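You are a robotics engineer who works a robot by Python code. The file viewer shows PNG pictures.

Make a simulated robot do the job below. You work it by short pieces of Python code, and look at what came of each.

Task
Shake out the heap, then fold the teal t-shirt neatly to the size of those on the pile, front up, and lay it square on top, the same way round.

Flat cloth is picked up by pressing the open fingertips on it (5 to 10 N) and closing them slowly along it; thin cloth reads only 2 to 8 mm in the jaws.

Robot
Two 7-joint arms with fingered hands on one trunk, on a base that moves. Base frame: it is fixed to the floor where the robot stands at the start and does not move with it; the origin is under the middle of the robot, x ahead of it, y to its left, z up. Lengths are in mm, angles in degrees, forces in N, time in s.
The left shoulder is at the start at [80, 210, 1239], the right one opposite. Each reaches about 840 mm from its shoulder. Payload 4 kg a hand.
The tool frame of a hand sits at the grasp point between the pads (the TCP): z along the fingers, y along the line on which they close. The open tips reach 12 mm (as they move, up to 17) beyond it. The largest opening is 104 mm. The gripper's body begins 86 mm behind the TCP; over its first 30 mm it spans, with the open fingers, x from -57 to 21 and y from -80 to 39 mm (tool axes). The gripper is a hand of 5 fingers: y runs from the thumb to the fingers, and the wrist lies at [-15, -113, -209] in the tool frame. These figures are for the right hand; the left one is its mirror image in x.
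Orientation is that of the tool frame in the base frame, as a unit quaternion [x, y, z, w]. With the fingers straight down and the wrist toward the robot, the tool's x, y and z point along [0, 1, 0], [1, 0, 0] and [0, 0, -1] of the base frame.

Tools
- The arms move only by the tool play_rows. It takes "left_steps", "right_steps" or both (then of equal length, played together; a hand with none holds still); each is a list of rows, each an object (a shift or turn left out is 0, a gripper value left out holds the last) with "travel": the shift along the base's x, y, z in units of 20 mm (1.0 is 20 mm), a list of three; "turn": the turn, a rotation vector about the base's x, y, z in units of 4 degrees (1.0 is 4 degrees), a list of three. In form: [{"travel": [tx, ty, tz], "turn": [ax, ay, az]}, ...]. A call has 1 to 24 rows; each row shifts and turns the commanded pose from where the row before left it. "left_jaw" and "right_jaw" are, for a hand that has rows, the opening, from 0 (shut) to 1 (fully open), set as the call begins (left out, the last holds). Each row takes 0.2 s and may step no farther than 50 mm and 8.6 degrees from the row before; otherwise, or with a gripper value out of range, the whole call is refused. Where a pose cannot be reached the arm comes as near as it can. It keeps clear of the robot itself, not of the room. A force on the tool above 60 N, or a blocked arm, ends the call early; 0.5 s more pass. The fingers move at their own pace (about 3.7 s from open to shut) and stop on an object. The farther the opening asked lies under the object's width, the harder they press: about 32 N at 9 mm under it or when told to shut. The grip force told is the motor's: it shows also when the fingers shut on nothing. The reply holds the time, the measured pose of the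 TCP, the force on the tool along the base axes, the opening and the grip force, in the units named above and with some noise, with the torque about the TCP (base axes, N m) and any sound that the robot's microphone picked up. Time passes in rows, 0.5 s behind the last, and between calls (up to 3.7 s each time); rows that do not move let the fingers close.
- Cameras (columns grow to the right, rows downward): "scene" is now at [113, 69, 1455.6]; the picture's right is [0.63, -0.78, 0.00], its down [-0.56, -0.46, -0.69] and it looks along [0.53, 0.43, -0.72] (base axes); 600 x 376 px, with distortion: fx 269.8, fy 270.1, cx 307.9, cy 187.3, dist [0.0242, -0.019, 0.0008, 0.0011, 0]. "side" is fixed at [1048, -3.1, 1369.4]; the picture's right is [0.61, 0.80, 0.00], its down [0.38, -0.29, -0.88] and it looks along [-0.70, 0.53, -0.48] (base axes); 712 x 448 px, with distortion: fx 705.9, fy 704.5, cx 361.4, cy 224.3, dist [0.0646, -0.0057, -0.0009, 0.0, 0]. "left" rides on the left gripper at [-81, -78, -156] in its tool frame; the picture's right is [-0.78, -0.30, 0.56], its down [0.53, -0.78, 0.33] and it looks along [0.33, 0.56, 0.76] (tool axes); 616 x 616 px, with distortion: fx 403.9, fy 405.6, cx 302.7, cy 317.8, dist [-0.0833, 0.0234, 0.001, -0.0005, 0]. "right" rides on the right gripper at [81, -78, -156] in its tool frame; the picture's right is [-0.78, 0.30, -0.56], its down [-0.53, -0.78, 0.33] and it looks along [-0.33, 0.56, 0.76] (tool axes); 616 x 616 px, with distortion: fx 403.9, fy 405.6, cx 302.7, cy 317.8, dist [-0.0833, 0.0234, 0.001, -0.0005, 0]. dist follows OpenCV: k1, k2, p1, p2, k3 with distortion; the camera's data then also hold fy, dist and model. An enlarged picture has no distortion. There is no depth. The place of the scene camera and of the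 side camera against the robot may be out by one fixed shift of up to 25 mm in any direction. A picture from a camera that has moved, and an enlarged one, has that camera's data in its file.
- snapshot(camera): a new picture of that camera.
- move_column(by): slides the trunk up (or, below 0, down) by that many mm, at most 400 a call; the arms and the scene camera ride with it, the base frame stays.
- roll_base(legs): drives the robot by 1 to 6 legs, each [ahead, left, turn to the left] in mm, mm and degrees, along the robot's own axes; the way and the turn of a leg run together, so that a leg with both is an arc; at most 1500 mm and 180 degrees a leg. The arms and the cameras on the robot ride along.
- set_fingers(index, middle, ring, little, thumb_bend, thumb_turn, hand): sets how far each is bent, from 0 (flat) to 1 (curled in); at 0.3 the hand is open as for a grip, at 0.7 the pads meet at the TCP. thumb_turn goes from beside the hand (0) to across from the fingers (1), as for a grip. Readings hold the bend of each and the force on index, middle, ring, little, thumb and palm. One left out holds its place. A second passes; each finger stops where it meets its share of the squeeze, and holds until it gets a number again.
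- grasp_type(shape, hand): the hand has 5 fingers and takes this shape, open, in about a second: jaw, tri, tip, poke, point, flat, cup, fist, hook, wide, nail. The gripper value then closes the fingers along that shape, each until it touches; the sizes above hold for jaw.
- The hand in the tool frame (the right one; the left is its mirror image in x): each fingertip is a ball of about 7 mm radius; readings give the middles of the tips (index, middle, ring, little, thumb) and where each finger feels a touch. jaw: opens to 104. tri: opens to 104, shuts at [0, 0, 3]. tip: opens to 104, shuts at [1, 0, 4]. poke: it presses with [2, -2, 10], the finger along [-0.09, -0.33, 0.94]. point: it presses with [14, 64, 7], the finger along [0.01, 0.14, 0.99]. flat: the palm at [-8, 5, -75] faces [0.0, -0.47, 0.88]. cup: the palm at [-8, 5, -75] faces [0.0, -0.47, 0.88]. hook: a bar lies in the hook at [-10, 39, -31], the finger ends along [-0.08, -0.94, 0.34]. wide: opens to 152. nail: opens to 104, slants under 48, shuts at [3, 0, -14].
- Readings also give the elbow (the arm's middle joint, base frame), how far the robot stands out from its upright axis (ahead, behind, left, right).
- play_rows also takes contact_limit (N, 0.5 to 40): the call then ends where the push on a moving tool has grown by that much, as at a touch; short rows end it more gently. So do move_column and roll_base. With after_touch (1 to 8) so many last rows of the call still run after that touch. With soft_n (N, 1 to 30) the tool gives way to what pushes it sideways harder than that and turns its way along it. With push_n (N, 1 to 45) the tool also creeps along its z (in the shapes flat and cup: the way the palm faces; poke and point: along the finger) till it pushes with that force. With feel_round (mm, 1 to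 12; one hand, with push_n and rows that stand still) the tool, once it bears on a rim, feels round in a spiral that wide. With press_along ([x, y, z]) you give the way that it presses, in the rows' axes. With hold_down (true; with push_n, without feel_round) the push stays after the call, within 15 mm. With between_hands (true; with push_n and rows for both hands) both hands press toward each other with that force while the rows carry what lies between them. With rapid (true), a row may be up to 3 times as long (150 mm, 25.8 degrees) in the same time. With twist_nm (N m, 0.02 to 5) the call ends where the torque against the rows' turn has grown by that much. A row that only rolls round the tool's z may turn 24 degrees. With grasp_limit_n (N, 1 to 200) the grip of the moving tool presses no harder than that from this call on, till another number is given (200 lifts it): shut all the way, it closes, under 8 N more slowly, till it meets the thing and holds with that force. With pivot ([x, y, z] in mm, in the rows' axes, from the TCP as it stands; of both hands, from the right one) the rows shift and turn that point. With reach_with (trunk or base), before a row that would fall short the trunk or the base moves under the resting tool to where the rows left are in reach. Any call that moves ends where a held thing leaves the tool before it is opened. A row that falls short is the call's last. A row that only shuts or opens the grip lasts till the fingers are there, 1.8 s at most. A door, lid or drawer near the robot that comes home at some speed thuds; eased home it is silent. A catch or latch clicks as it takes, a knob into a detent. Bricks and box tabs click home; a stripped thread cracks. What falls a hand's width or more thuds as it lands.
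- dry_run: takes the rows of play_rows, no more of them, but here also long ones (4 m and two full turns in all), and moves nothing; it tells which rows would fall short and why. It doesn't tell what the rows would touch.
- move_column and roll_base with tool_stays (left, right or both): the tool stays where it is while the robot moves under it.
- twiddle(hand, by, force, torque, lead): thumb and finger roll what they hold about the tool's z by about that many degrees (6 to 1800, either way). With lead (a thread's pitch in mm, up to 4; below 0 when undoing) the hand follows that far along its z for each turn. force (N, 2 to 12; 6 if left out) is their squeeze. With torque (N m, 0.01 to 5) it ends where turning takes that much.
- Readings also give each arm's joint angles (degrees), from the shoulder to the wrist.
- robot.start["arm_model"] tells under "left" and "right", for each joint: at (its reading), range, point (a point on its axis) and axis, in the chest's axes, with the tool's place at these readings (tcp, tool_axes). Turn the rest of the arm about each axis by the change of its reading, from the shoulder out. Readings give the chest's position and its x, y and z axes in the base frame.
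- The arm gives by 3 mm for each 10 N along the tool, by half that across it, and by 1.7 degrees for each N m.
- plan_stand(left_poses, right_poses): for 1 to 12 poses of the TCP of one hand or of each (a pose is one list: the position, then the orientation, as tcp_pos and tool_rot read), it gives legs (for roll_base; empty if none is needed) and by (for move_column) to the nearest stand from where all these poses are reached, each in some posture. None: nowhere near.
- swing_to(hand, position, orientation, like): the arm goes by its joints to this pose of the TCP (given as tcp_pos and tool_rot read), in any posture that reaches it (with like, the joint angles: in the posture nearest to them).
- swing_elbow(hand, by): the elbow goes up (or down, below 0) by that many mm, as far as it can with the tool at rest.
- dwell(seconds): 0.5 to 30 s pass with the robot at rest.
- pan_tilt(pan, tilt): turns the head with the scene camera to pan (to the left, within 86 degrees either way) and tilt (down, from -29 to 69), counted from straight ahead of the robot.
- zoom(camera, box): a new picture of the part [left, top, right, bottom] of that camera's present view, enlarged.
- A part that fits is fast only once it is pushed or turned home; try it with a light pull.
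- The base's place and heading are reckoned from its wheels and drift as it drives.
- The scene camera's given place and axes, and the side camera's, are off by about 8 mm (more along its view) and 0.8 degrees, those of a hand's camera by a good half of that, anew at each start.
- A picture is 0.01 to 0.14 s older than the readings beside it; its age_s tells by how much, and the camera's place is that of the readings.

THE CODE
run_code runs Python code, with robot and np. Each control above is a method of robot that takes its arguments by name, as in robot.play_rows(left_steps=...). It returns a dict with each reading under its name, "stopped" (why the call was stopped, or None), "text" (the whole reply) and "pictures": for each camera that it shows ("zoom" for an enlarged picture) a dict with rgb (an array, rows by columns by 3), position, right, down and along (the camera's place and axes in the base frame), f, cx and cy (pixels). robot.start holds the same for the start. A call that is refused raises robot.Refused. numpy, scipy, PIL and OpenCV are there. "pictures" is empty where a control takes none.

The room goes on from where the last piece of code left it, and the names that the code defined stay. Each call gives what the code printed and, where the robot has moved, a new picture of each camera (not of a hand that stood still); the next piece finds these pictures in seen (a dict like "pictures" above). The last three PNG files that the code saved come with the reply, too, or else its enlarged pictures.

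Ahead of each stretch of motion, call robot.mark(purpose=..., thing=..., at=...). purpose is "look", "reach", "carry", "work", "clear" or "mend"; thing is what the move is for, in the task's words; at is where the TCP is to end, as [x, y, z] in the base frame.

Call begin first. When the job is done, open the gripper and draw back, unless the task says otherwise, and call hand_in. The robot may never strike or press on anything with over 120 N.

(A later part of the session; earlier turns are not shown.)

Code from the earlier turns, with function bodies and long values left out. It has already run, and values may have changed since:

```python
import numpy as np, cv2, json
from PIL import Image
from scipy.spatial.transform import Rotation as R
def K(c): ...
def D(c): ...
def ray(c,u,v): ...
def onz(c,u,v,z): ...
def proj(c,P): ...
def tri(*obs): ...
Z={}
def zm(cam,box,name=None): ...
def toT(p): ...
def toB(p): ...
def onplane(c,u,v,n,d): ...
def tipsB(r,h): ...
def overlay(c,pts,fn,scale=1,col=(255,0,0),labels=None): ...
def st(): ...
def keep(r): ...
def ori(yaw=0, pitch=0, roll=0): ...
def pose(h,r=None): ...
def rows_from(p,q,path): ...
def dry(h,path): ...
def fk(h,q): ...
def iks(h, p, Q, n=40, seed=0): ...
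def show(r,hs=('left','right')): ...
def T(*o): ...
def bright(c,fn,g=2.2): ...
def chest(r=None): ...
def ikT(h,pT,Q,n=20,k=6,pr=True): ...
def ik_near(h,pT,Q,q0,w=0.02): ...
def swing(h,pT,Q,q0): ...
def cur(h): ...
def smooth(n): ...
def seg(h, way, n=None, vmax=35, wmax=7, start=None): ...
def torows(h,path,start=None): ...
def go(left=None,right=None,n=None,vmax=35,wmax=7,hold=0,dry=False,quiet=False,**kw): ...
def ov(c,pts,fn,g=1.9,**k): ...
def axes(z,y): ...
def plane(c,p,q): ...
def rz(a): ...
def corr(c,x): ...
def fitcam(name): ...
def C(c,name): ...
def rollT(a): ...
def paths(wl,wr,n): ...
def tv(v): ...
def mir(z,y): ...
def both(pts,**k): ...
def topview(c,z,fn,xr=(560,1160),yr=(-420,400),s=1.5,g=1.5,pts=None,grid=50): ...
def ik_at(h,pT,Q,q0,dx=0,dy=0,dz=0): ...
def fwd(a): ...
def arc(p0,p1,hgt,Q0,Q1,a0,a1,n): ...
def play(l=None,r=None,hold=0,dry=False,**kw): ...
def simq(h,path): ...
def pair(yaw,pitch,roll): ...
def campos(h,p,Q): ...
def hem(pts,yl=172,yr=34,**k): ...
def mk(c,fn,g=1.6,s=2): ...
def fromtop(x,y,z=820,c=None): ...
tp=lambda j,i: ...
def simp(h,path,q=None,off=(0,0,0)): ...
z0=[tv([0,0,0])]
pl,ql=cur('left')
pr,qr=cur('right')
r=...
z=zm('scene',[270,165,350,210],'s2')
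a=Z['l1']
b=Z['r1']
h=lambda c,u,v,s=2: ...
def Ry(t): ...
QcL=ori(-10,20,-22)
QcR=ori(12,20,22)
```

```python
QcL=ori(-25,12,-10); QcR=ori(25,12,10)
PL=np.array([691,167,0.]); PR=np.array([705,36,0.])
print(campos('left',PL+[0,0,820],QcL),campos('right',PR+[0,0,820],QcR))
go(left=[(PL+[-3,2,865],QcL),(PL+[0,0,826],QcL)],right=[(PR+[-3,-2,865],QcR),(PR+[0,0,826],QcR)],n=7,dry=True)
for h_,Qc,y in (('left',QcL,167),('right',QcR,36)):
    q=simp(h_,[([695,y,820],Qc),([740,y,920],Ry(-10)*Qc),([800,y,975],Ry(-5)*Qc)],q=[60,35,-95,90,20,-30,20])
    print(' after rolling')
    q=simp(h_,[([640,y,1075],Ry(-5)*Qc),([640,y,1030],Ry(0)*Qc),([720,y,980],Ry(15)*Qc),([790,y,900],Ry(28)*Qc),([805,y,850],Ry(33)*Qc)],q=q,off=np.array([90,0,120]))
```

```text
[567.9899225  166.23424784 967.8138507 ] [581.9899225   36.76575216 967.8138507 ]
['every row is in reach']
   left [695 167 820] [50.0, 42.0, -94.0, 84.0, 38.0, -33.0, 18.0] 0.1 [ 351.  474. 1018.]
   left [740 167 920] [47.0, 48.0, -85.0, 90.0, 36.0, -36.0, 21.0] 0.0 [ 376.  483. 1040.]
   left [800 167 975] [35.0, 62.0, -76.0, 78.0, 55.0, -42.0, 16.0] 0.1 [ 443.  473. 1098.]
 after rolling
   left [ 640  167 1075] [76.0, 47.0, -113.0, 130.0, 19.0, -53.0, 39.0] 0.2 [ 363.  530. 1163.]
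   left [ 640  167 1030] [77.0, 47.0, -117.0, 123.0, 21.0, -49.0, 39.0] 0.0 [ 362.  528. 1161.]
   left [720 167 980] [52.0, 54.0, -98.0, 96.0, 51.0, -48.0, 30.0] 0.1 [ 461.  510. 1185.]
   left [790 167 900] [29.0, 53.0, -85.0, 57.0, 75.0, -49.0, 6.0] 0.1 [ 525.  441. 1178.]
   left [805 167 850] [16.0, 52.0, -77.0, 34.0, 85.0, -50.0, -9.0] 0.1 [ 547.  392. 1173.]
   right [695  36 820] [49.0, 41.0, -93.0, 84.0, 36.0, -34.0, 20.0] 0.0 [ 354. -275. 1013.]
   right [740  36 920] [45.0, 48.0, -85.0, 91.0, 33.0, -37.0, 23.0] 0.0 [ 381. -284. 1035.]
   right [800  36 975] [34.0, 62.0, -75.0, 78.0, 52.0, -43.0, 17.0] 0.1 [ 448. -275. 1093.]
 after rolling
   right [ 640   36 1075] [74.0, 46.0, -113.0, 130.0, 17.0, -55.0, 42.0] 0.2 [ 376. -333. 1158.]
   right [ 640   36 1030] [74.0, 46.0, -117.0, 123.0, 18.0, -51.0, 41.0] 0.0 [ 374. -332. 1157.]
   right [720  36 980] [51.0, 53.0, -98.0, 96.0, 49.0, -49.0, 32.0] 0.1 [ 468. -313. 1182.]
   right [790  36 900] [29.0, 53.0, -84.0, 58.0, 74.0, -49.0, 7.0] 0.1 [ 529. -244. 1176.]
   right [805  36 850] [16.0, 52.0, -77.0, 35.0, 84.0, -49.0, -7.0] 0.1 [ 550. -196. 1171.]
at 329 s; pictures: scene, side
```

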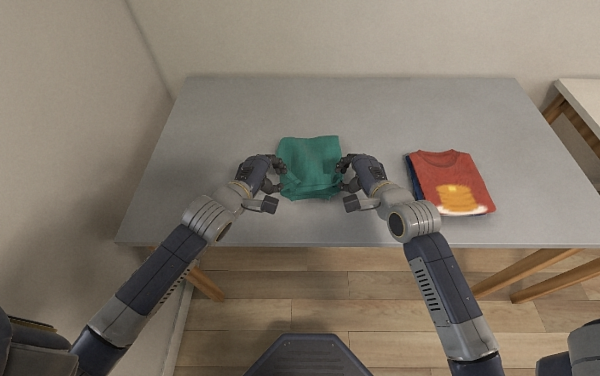

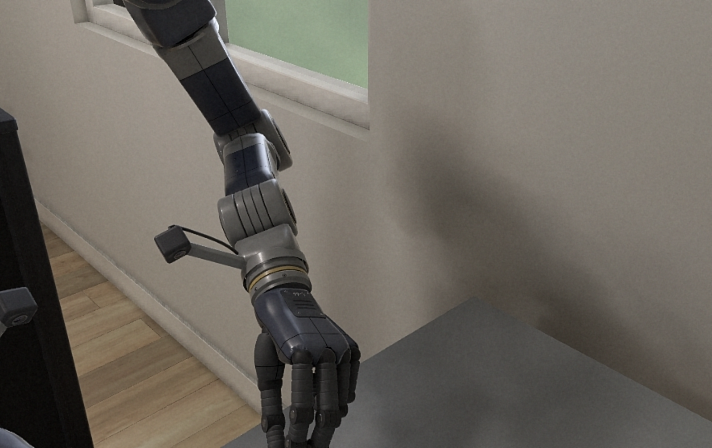

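```python
robot.mark(purpose='reach',thing='teal t-shirt (shoulders and hem)',at=toB([691,167,818]).tolist())
r=go(left=[(PL+[-3,2,865],QcL),(PL+[0,0,823],QcL)],right=[(PR+[-3,-2,865],QcR),(PR+[0,0,823],QcR)],n=7,hold=1,left_jaw=0.29,right_jaw=0.32)
for h_ in ('left','right'): print(h_,toT(tipsB(r,h_)).round(1)[[0,1,4]].tolist())
a=zm('left',[240,150,616,526],'l1'); b=zm('right',[0,150,376,526],'r1')
Image.fromarray(np.hstack([mk(a,'',2.0,1.4),mk(b,'',2.0,1.4)])).save('a.png')
```

```text
t 331.3 stopped None
  left T [691.4 166.6 822.6] F [-0.3, -0.2, 0.6] w 31.3 gf 0.0 ff [0.1, 0.0, 0.1, 0.0, 0.2, 0.0] q [49.0, 49.0, -102.0, 86.0, 35.0, -30.0, 31.0] elbT [ 372.  496. 1048.]
  right T [705.5  36.4 823. ] F [1.5, -1.1, 2.6] w 32.4 gf 0.1 ff [0.0, 0.0, 0.1, 0.1, 0.0, 0.1] q [47.0, 34.0, -81.0, 83.0, 37.0, -39.0, 8.0] elbT [ 337. -244.  988.]
left [[708.1, 148.5, 824.2], [715.3, 164.7, 821.6], [671.1, 175.4, 814.7]]
right [[723.7, 55.3, 825.7], [730.1, 39.1, 822.4], [683.5, 27.3, 815.4]]
at 331 s; pictures: scene, right, left, side, a.png
```

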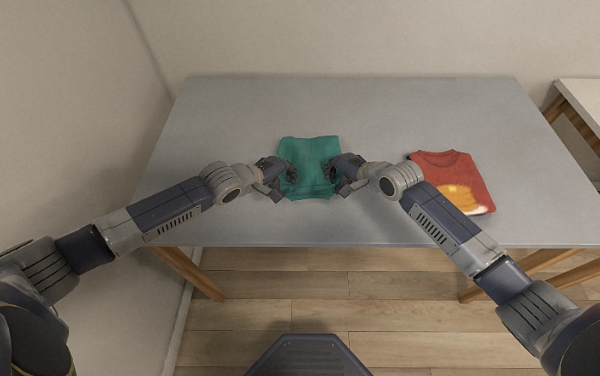

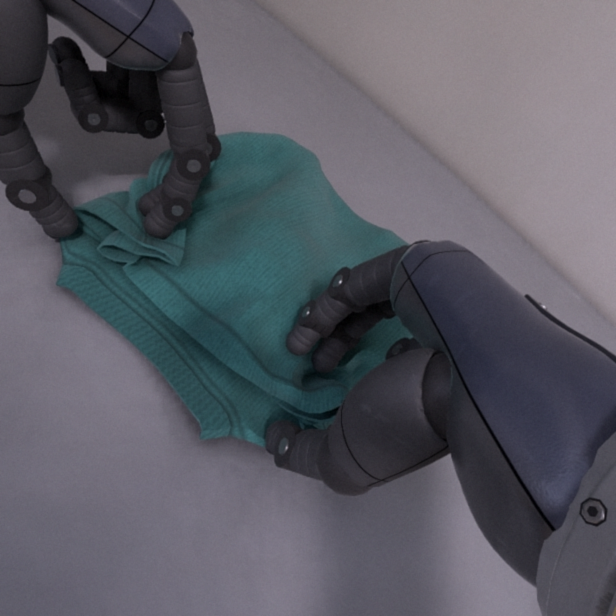

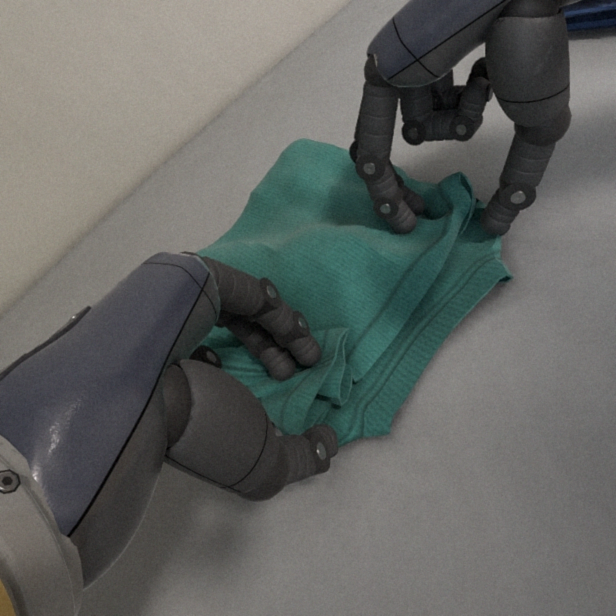

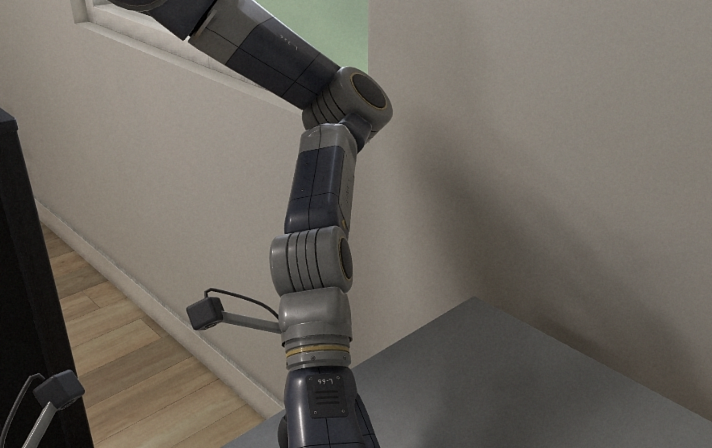

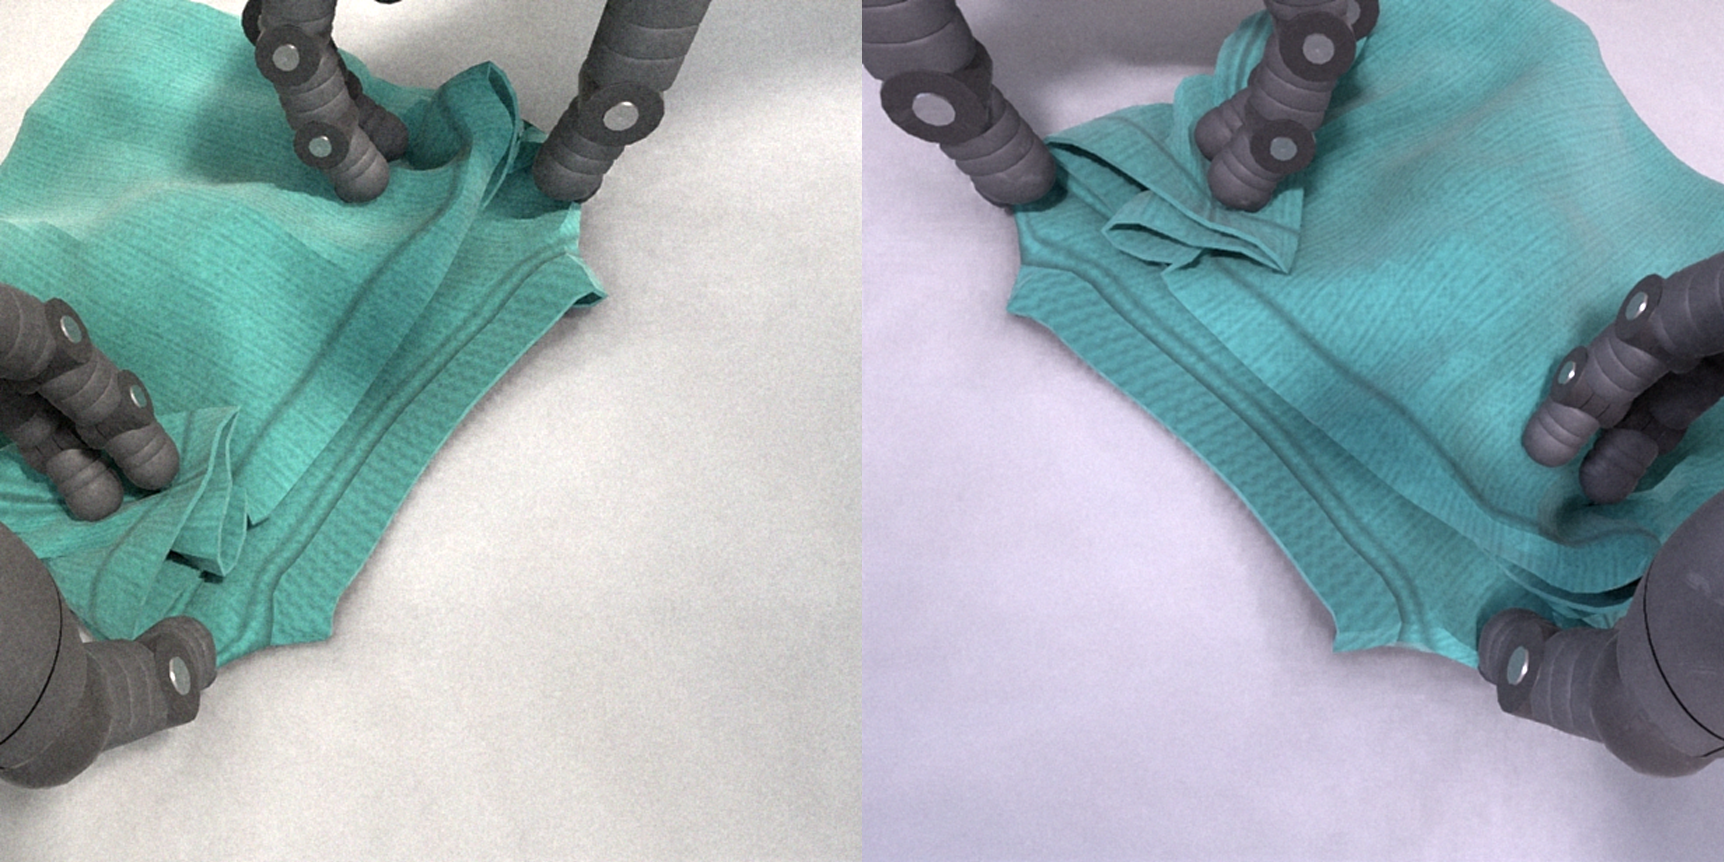

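```python
robot.mark(purpose='work',thing='teal t-shirt (pinch shoulders and hem)',at=toB([697,164,817]).tolist())
r=keep(robot.play_rows(left_steps=[tv([0,0,-2])]*2+z0*4,right_steps=[tv([0,0,-2.3])]*2+z0*4,push_n=8)); show(r)
for h_ in ('left','right'): print(h_,toT(tipsB(r,h_)).round(1)[[0,1,4]].tolist())
a=zm('left',[350,110,560,320],'l1'); b=zm('right',[0,120,210,330],'r1')
Image.fromarray(np.hstack([mk(a,'',2.0,1.2),mk(b,'',2.0,1.2)])).save('a.png')
```

```text
t 333.1 stopped None
  left T [691.2 165.4 816.5] F [-0.3, 0.8, 7.2] w 30.2 gf 0.1 ff [0.0, 0.0, 0.0, 0.0, 3.8, 0.1] q [49.0, 48.0, -102.0, 84.0, 34.0, -29.0, 31.0] elbT [ 370.  494. 1044.]
  right T [704.9  36.8 817.9] F [-0.5, -2.7, 8.6] w 31.9 gf 0.0 ff [0.1, 0.1, 0.0, 0.1, 0.0, 0.1] q [46.0, 33.0, -81.0, 82.0, 37.0, -38.0, 7.0] elbT [ 337. -243.  988.]
left [[707.9, 147.3, 818.2], [715.1, 163.6, 815.6], [672.1, 173.5, 809.2]]
right [[723.2, 55.7, 820.6], [729.9, 39.7, 817.6], [684.4, 26.6, 809.6]]
at 333 s; pictures: scene, right, left, side, a.png
```

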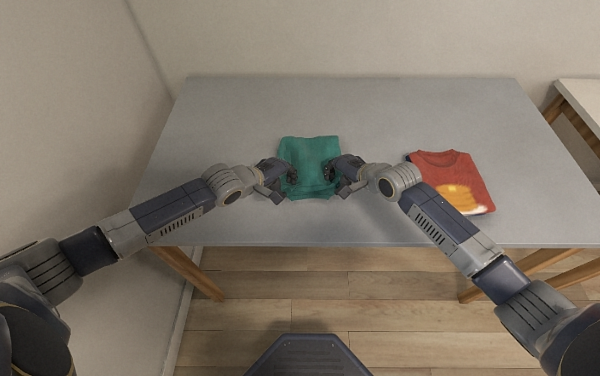

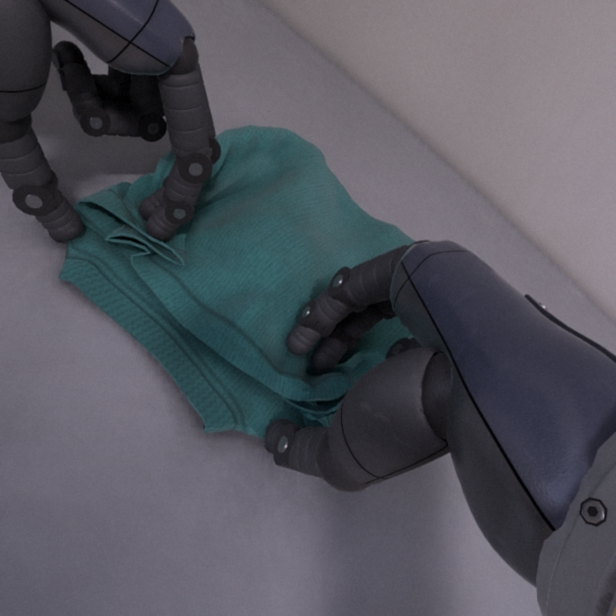

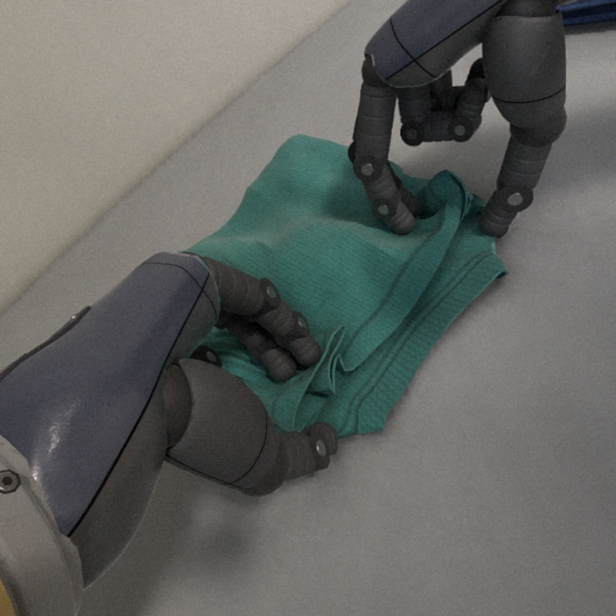

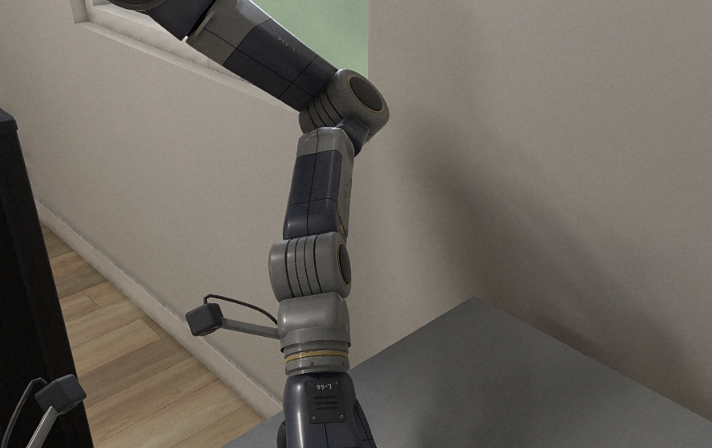

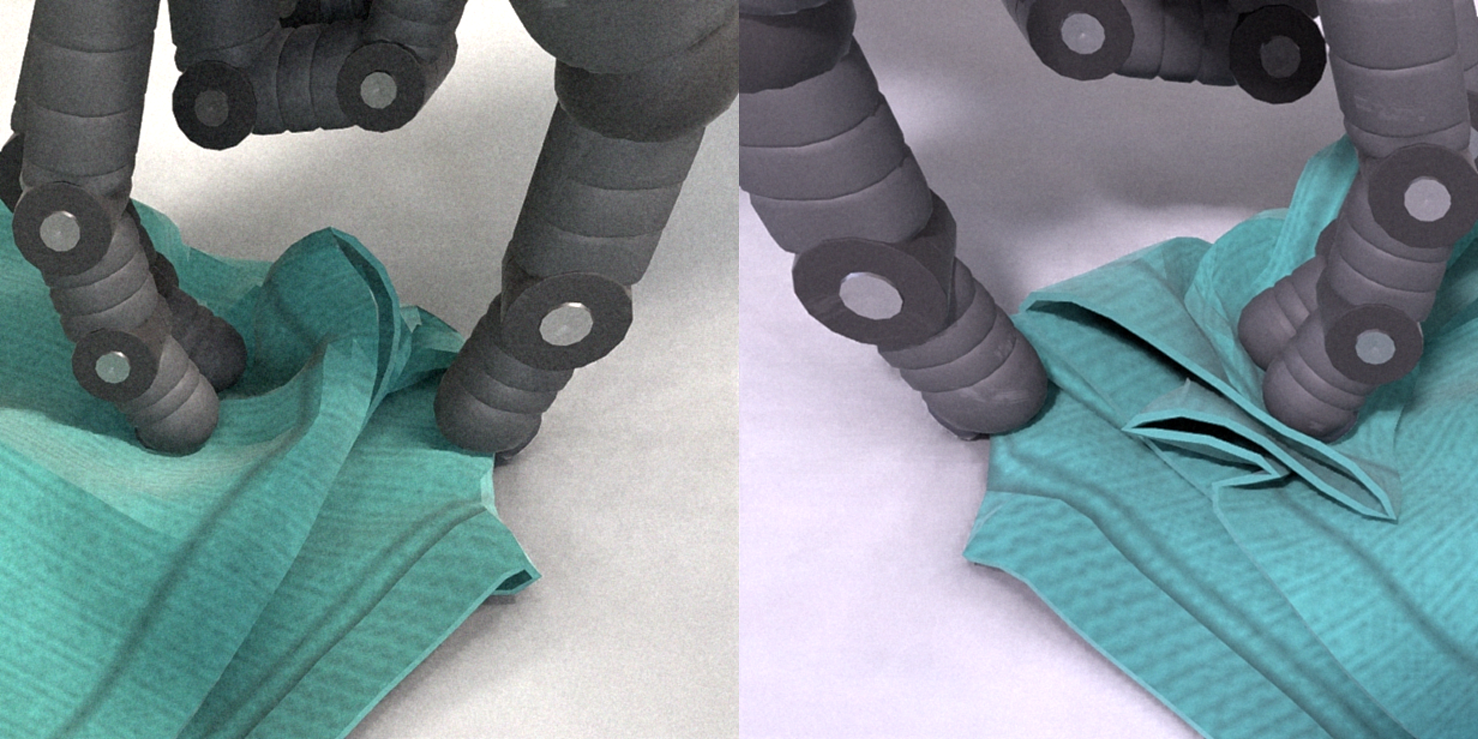

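```python
dl=np.array([.906,-.42,0])*6/4; dr=np.array([.906,.42,0])*6/4
r=keep(robot.play_rows(left_steps=[tv(dl)]*4+z0*5,right_steps=[tv(dr)]*4+z0*5,left_jaw=0,right_jaw=0,push_n=7,grasp_limit_n=18)); show(r)
for h_ in ('left','right'): print(h_,toT(tipsB(r,h_)).round(1)[[0,1,4]].tolist(),r[h_+'_fingertips'])
a=zm('left',[350,110,560,320],'l1'); b=zm('right',[0,120,210,330],'r1')
i1=np.hstack([mk(a,'',2.0,1.2),mk(b,'',2.0,1.2)])
a=zm('left',[230,300,450,520],'l1'); b=zm('right',[170,300,390,520],'r1')
Image.fromarray(np.vstack([i1,np.hstack([mk(a,'',2.0,1.2),mk(b,'',2.0,1.2)])])).save('a.png')
```

```text
t 335.7 stopped None
  left T [696.4 161.1 815.6] F [-1.6, -0.5, 5.9] w 0.0 gf 17.6 ff [0.1, 0.0, 0.0, 0.0, 0.0, 0.1] q [48.0, 48.0, -101.0, 83.0, 35.0, -28.0, 31.0] elbT [ 375.  489. 1043.]
  right T [710.5  40.3 818.1] F [0.5, -0.3, 7.0] w 0.0 gf 18.0 ff [0.0, 0.0, 0.0, 0.0, 0.1, 0.0] q [45.0, 34.0, -80.0, 81.0, 37.0, -37.0, 8.0] elbT [ 343. -242.  989.]
left [[696.0, 151.9, 814.0], [709.6, 164.5, 814.4], [694.8, 163.7, 812.3]] [[-8.0, 3.1, 3.8], [9.2, 10.0, 1.9], [24.8, -7.1, -62.6], [35.5, -7.8, -66.6], [2.1, -3.2, 2.3]]
right [[709.0, 53.4, 816.6], [723.8, 36.9, 816.6], [703.1, 37.2, 813.5]] [[11.9, 3.8, 4.5], [-9.3, 10.0, 2.2], [-24.8, -6.5, -61.4], [-35.6, -8.3, -67.1], [-0.2, -8.9, 2.8]]
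at 336 s; pictures: scene, right, left, side, a.png
```

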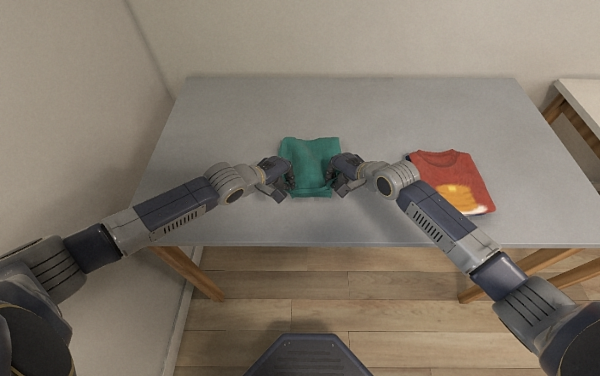

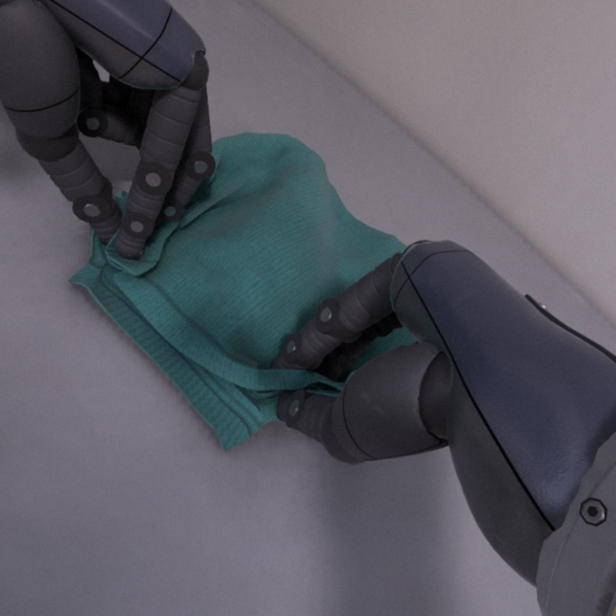

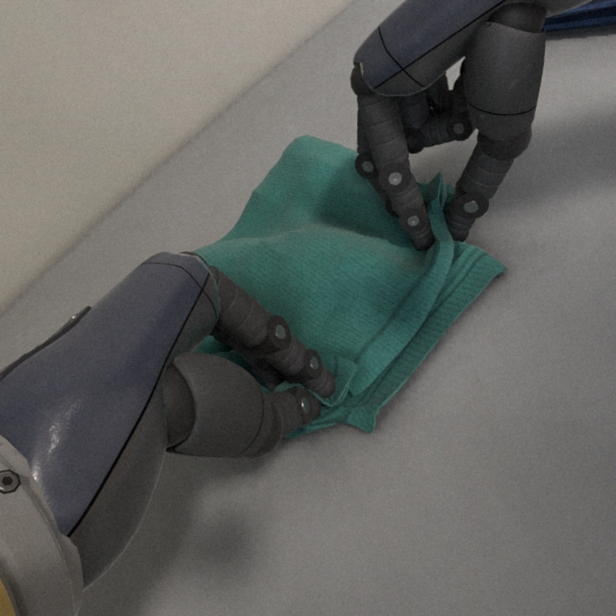

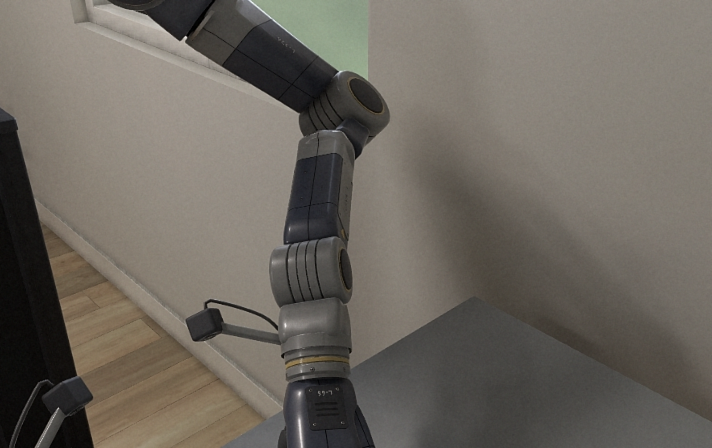

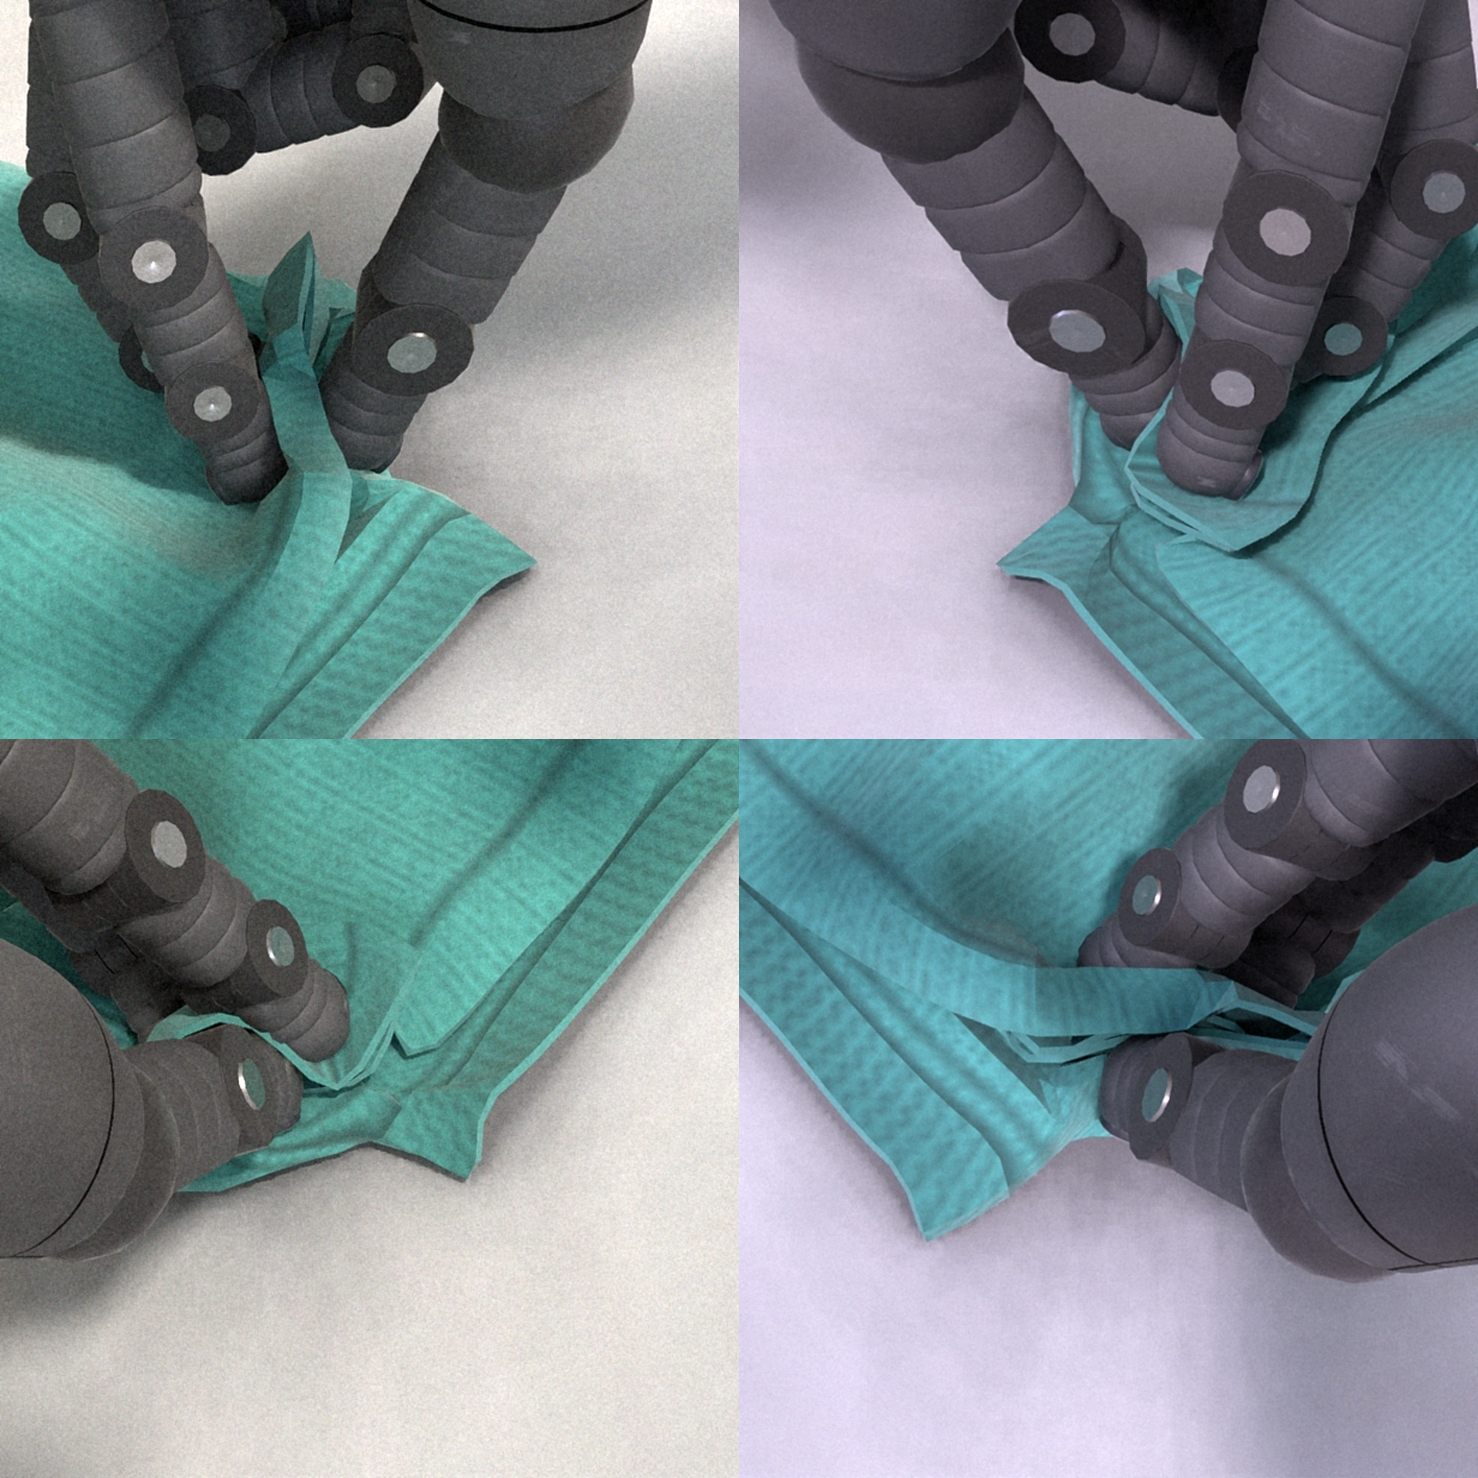

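```python
robot.mark(purpose='carry',thing='teal t-shirt',at=toB([705,163,858]).tolist())
r=go(left=[([698,161,832],QcL),([704,163,858],Ry(-6)*QcL)],right=[([711,40,834],QcR),([714,38,858],Ry(-6)*QcR)],n=5,hold=1)
for h_ in ('left','right'): print(h_,r[h_+'_fingertips'])
a=zm('left',[240,130,616,506],'l1'); b=zm('right',[0,130,376,506],'r1')
Image.fromarray(np.hstack([mk(a,'',2.0,1.4),mk(b,'',2.0,1.4)])).save('a.png')
```

```text
t 337.5 stopped None
  left T [704.6 164.3 853.6] F [-1.0, -1.0, -2.5] w 0.0 gf 17.5 ff [0.1, 0.1, 0.0, 0.0, 0.1, 0.1] q [50.0, 48.0, -98.0, 89.0, 29.0, -31.0, 31.0] elbT [ 364.  494. 1040.]
  right T [714.1  37.4 854.6] F [0.9, 0.1, 1.3] w 0.0 gf 17.9 ff [0.0, 0.0, 0.1, 0.1, 0.0, 0.0] q [48.0, 33.0, -80.0, 88.0, 32.0, -39.0, 8.0] elbT [ 332. -242.  985.]
left [[-9.4, 2.2, 3.9], [10.9, 9.2, 2.9], [25.4, -4.1, -65.1], [36.7, -6.5, -69.5], [1.6, -1.9, 2.5]]
right [[10.4, 5.0, 5.2], [-9.8, 9.0, 3.8], [-25.3, -4.0, -65.4], [-37.3, -6.1, -70.4], [0.4, -7.8, 3.2]]
at 337 s; pictures: scene, right, left, side, a.png
```

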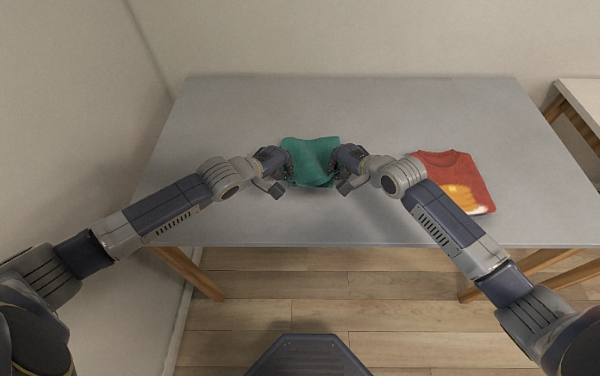

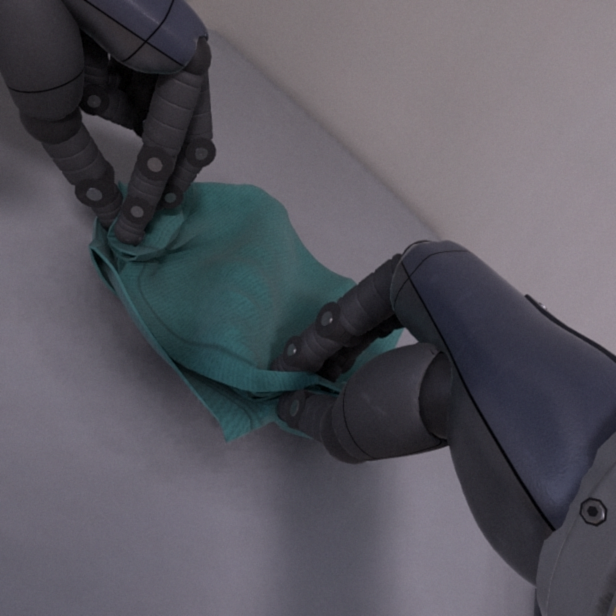

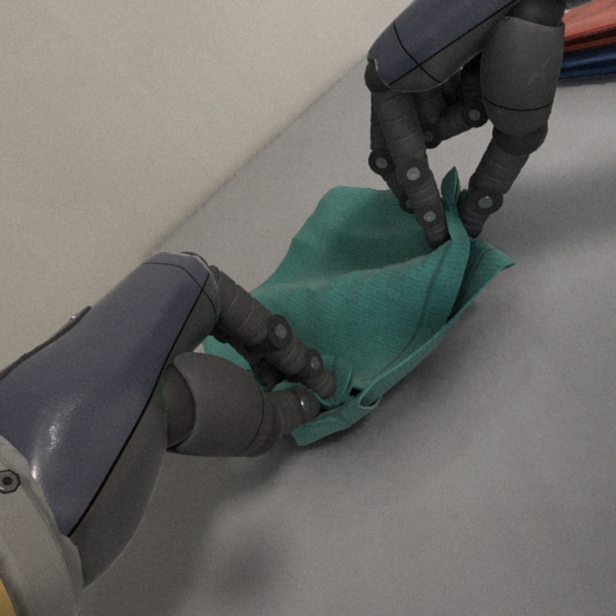

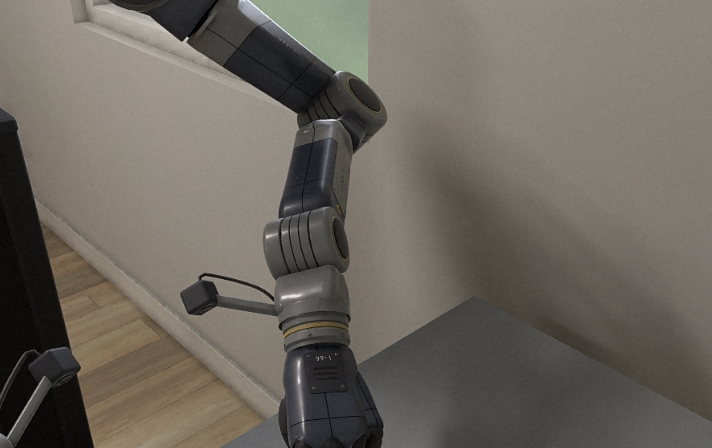

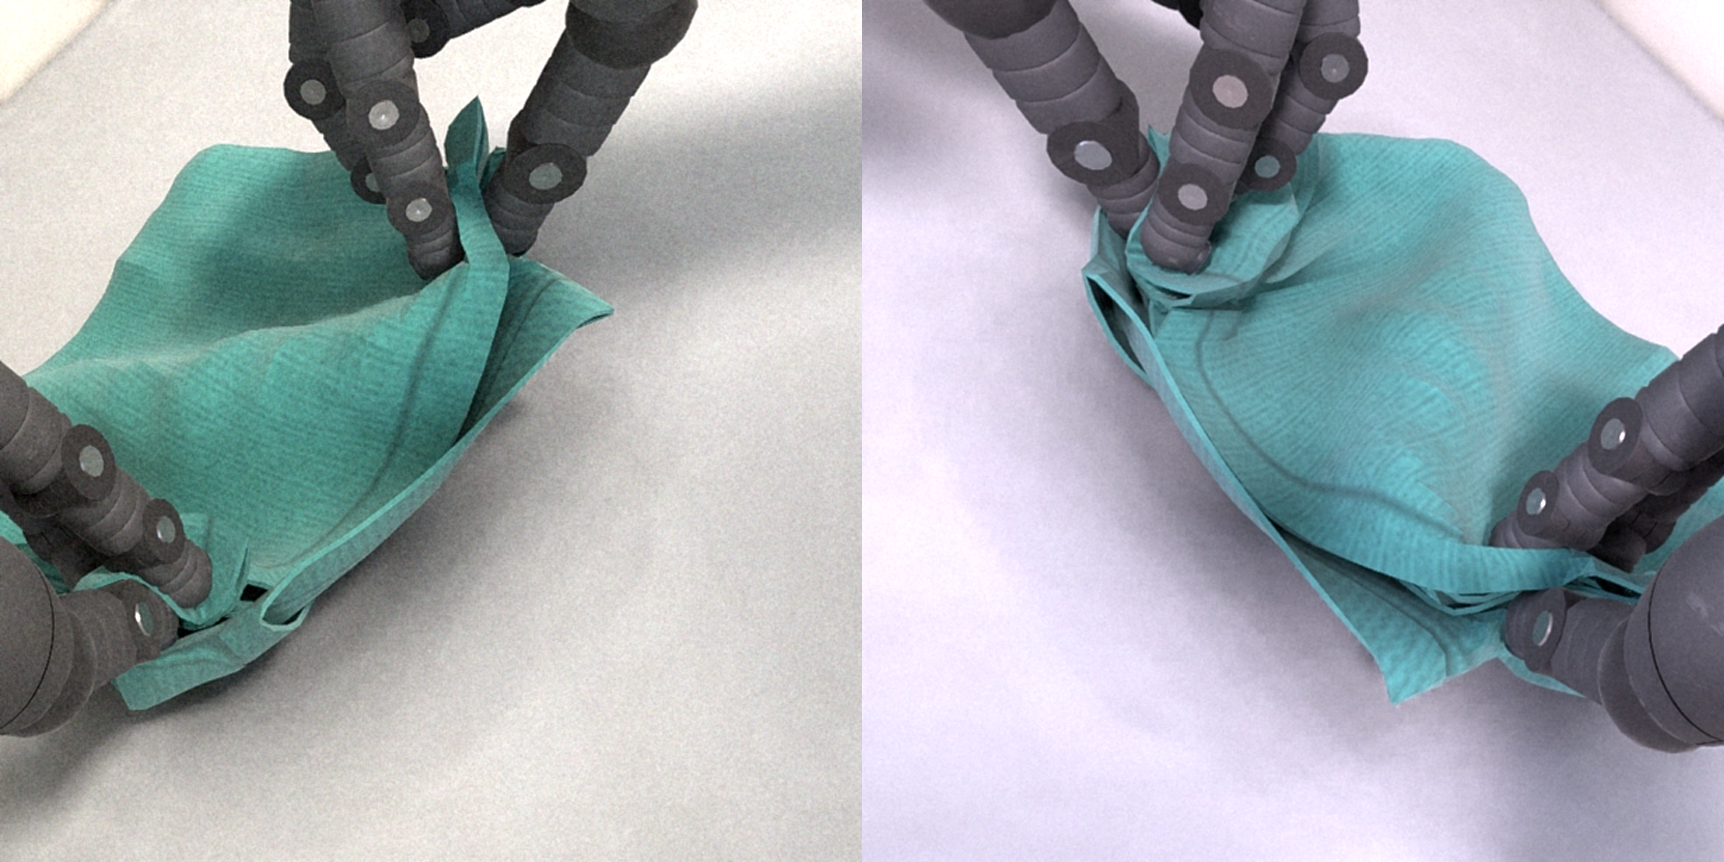

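```python
robot.mark(purpose='carry',thing='teal t-shirt',at=toB([680,165,1075]).tolist())
r=go(left=[([704,165,910],Ry(-8)*QcL),([685,165,970],Ry(-6)*QcL)],right=[([712,36,910],Ry(-8)*QcR),([688,36,970],Ry(-6)*QcR)],n=7)
for h_ in ('left','right'): print(h_,r[h_+'_fingertips'])
ok=r['stopped'] is None and r['left_gripper_force']>12 and r['right_gripper_force']>12
z=zm('scene',[245,100,375,230],'s1'); Image.fromarray(mk(z,'',1.7,2)).save('b.png')
```

```text
t 339.9 stopped None
  left T [685.9 165.1 970.2] F [-0.6, -1.2, -2.8] w 0.0 gf 17.9 ff [0.0, 0.0, 0.0, 0.0, 0.1, 0.1] q [52.0, 58.0, -91.0, 106.0, 37.0, -46.0, 36.0] elbT [ 380.  521. 1083.]
  right T [687.6  35.8 969.4] F [0.8, -1.8, -0.2] w 0.0 gf 18.3 ff [0.0, 0.1, 0.0, 0.1, 0.1, 0.0] q [48.0, 40.0, -75.0, 106.0, 34.0, -57.0, 17.0] elbT [ 351. -265. 1006.]
left [[-9.4, 2.2, 3.9], [10.9, 9.2, 2.9], [25.4, -4.1, -65.1], [36.7, -6.5, -69.5], [1.6, -1.9, 2.5]]
right [[10.4, 5.0, 5.2], [-8.8, 9.4, 2.7], [-25.3, -4.0, -65.4], [-37.3, -6.1, -70.4], [0.4, -7.8, 3.2]]
at 340 s; pictures: scene, right, left, side, b.png
```

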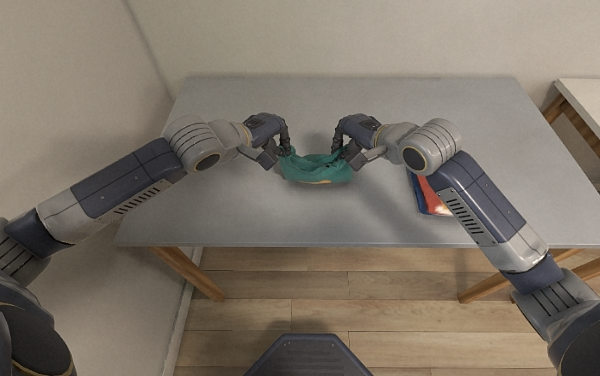

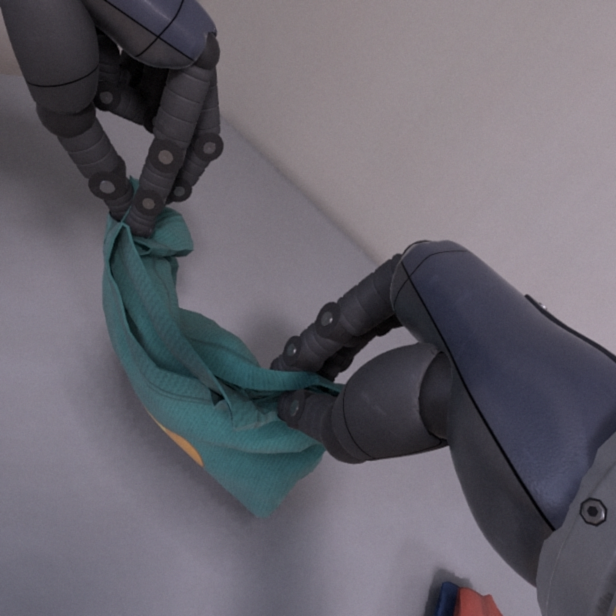

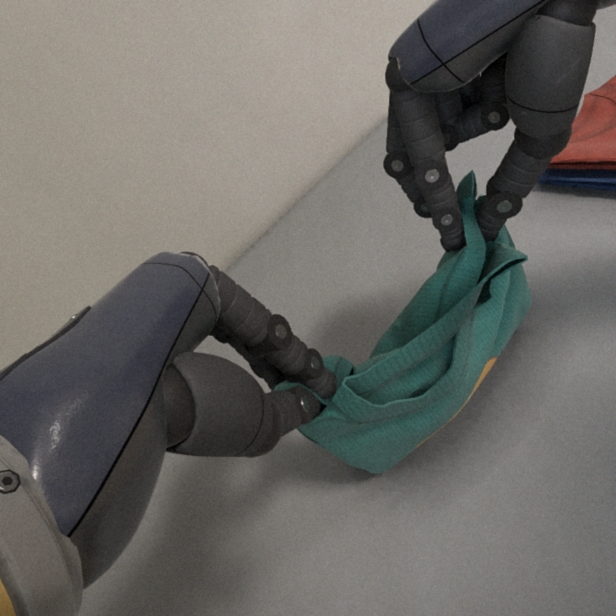

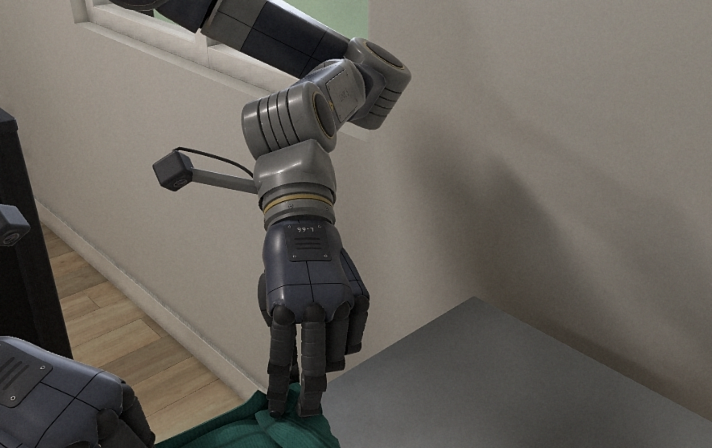

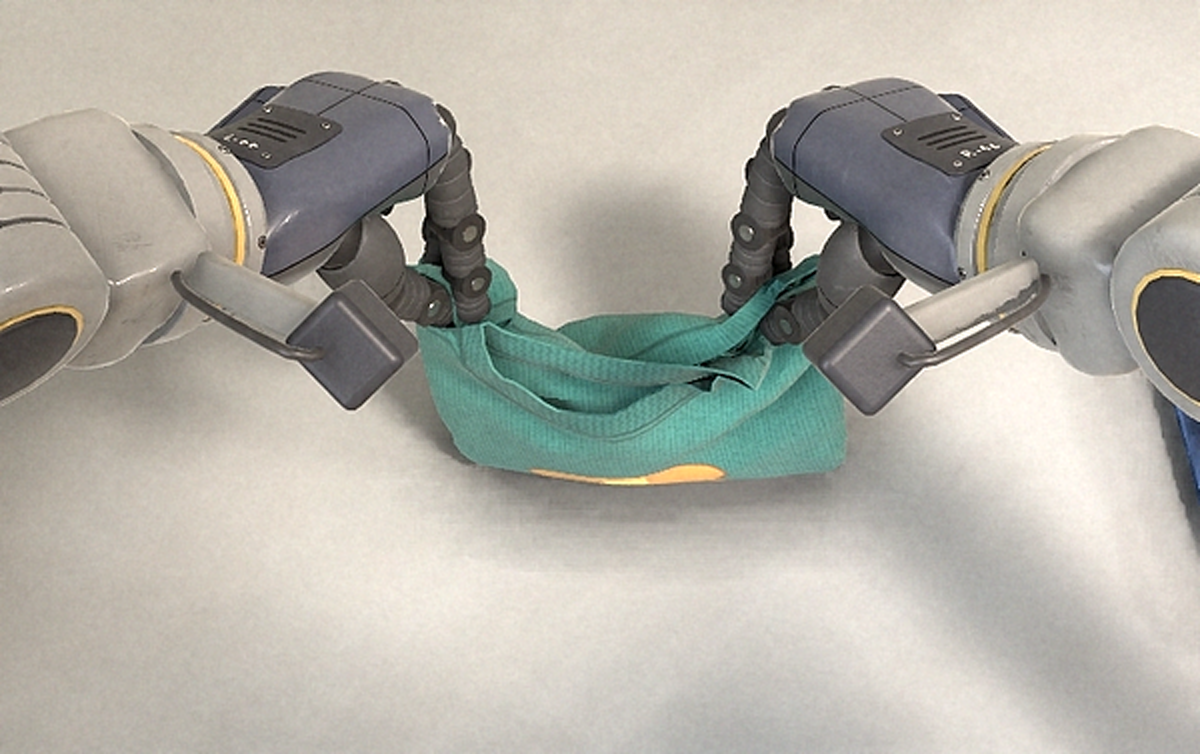

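```python
r=keep(robot.move_column(by=110)); show(r)
c=robot.snapshot(camera='scene')['pictures']['scene']
z=zm('scene',[245,100,375,250],'s1'); Image.fromarray(mk(z,'',1.7,2)).save('b.png')
sd=robot.snapshot(camera='side')['pictures']['side']; Image.fromarray(mk(sd,'',1.8,1.6)).save('a.png')
print(toT(chest()[0]))
```

```text
t 342.0 stopped None
  left T [ 686.   165.5 1079.2] F [-0.6, -1.1, -3.1] w 0.0 gf 17.7 ff [0.0, 0.0, 0.0, 0.1, 0.0, 0.0] q [52.0, 58.0, -91.0, 106.0, 37.0, -46.0, 36.0] elbT [ 380.  522. 1194.]
  right T [ 688.2   35.6 1079. ] F [1.5, -1.0, 0.8] w 0.0 gf 17.9 ff [0.0, 0.0, 0.0, 0.0, 0.0, 0.0] q [48.0, 40.0, -75.0, 106.0, 34.0, -57.0, 17.0] elbT [ 352. -266. 1117.]
[ 161.85422686   97.96626586 1349.9       ]
at 344 s; pictures: scene, right, left, side, b.png, a.png
```

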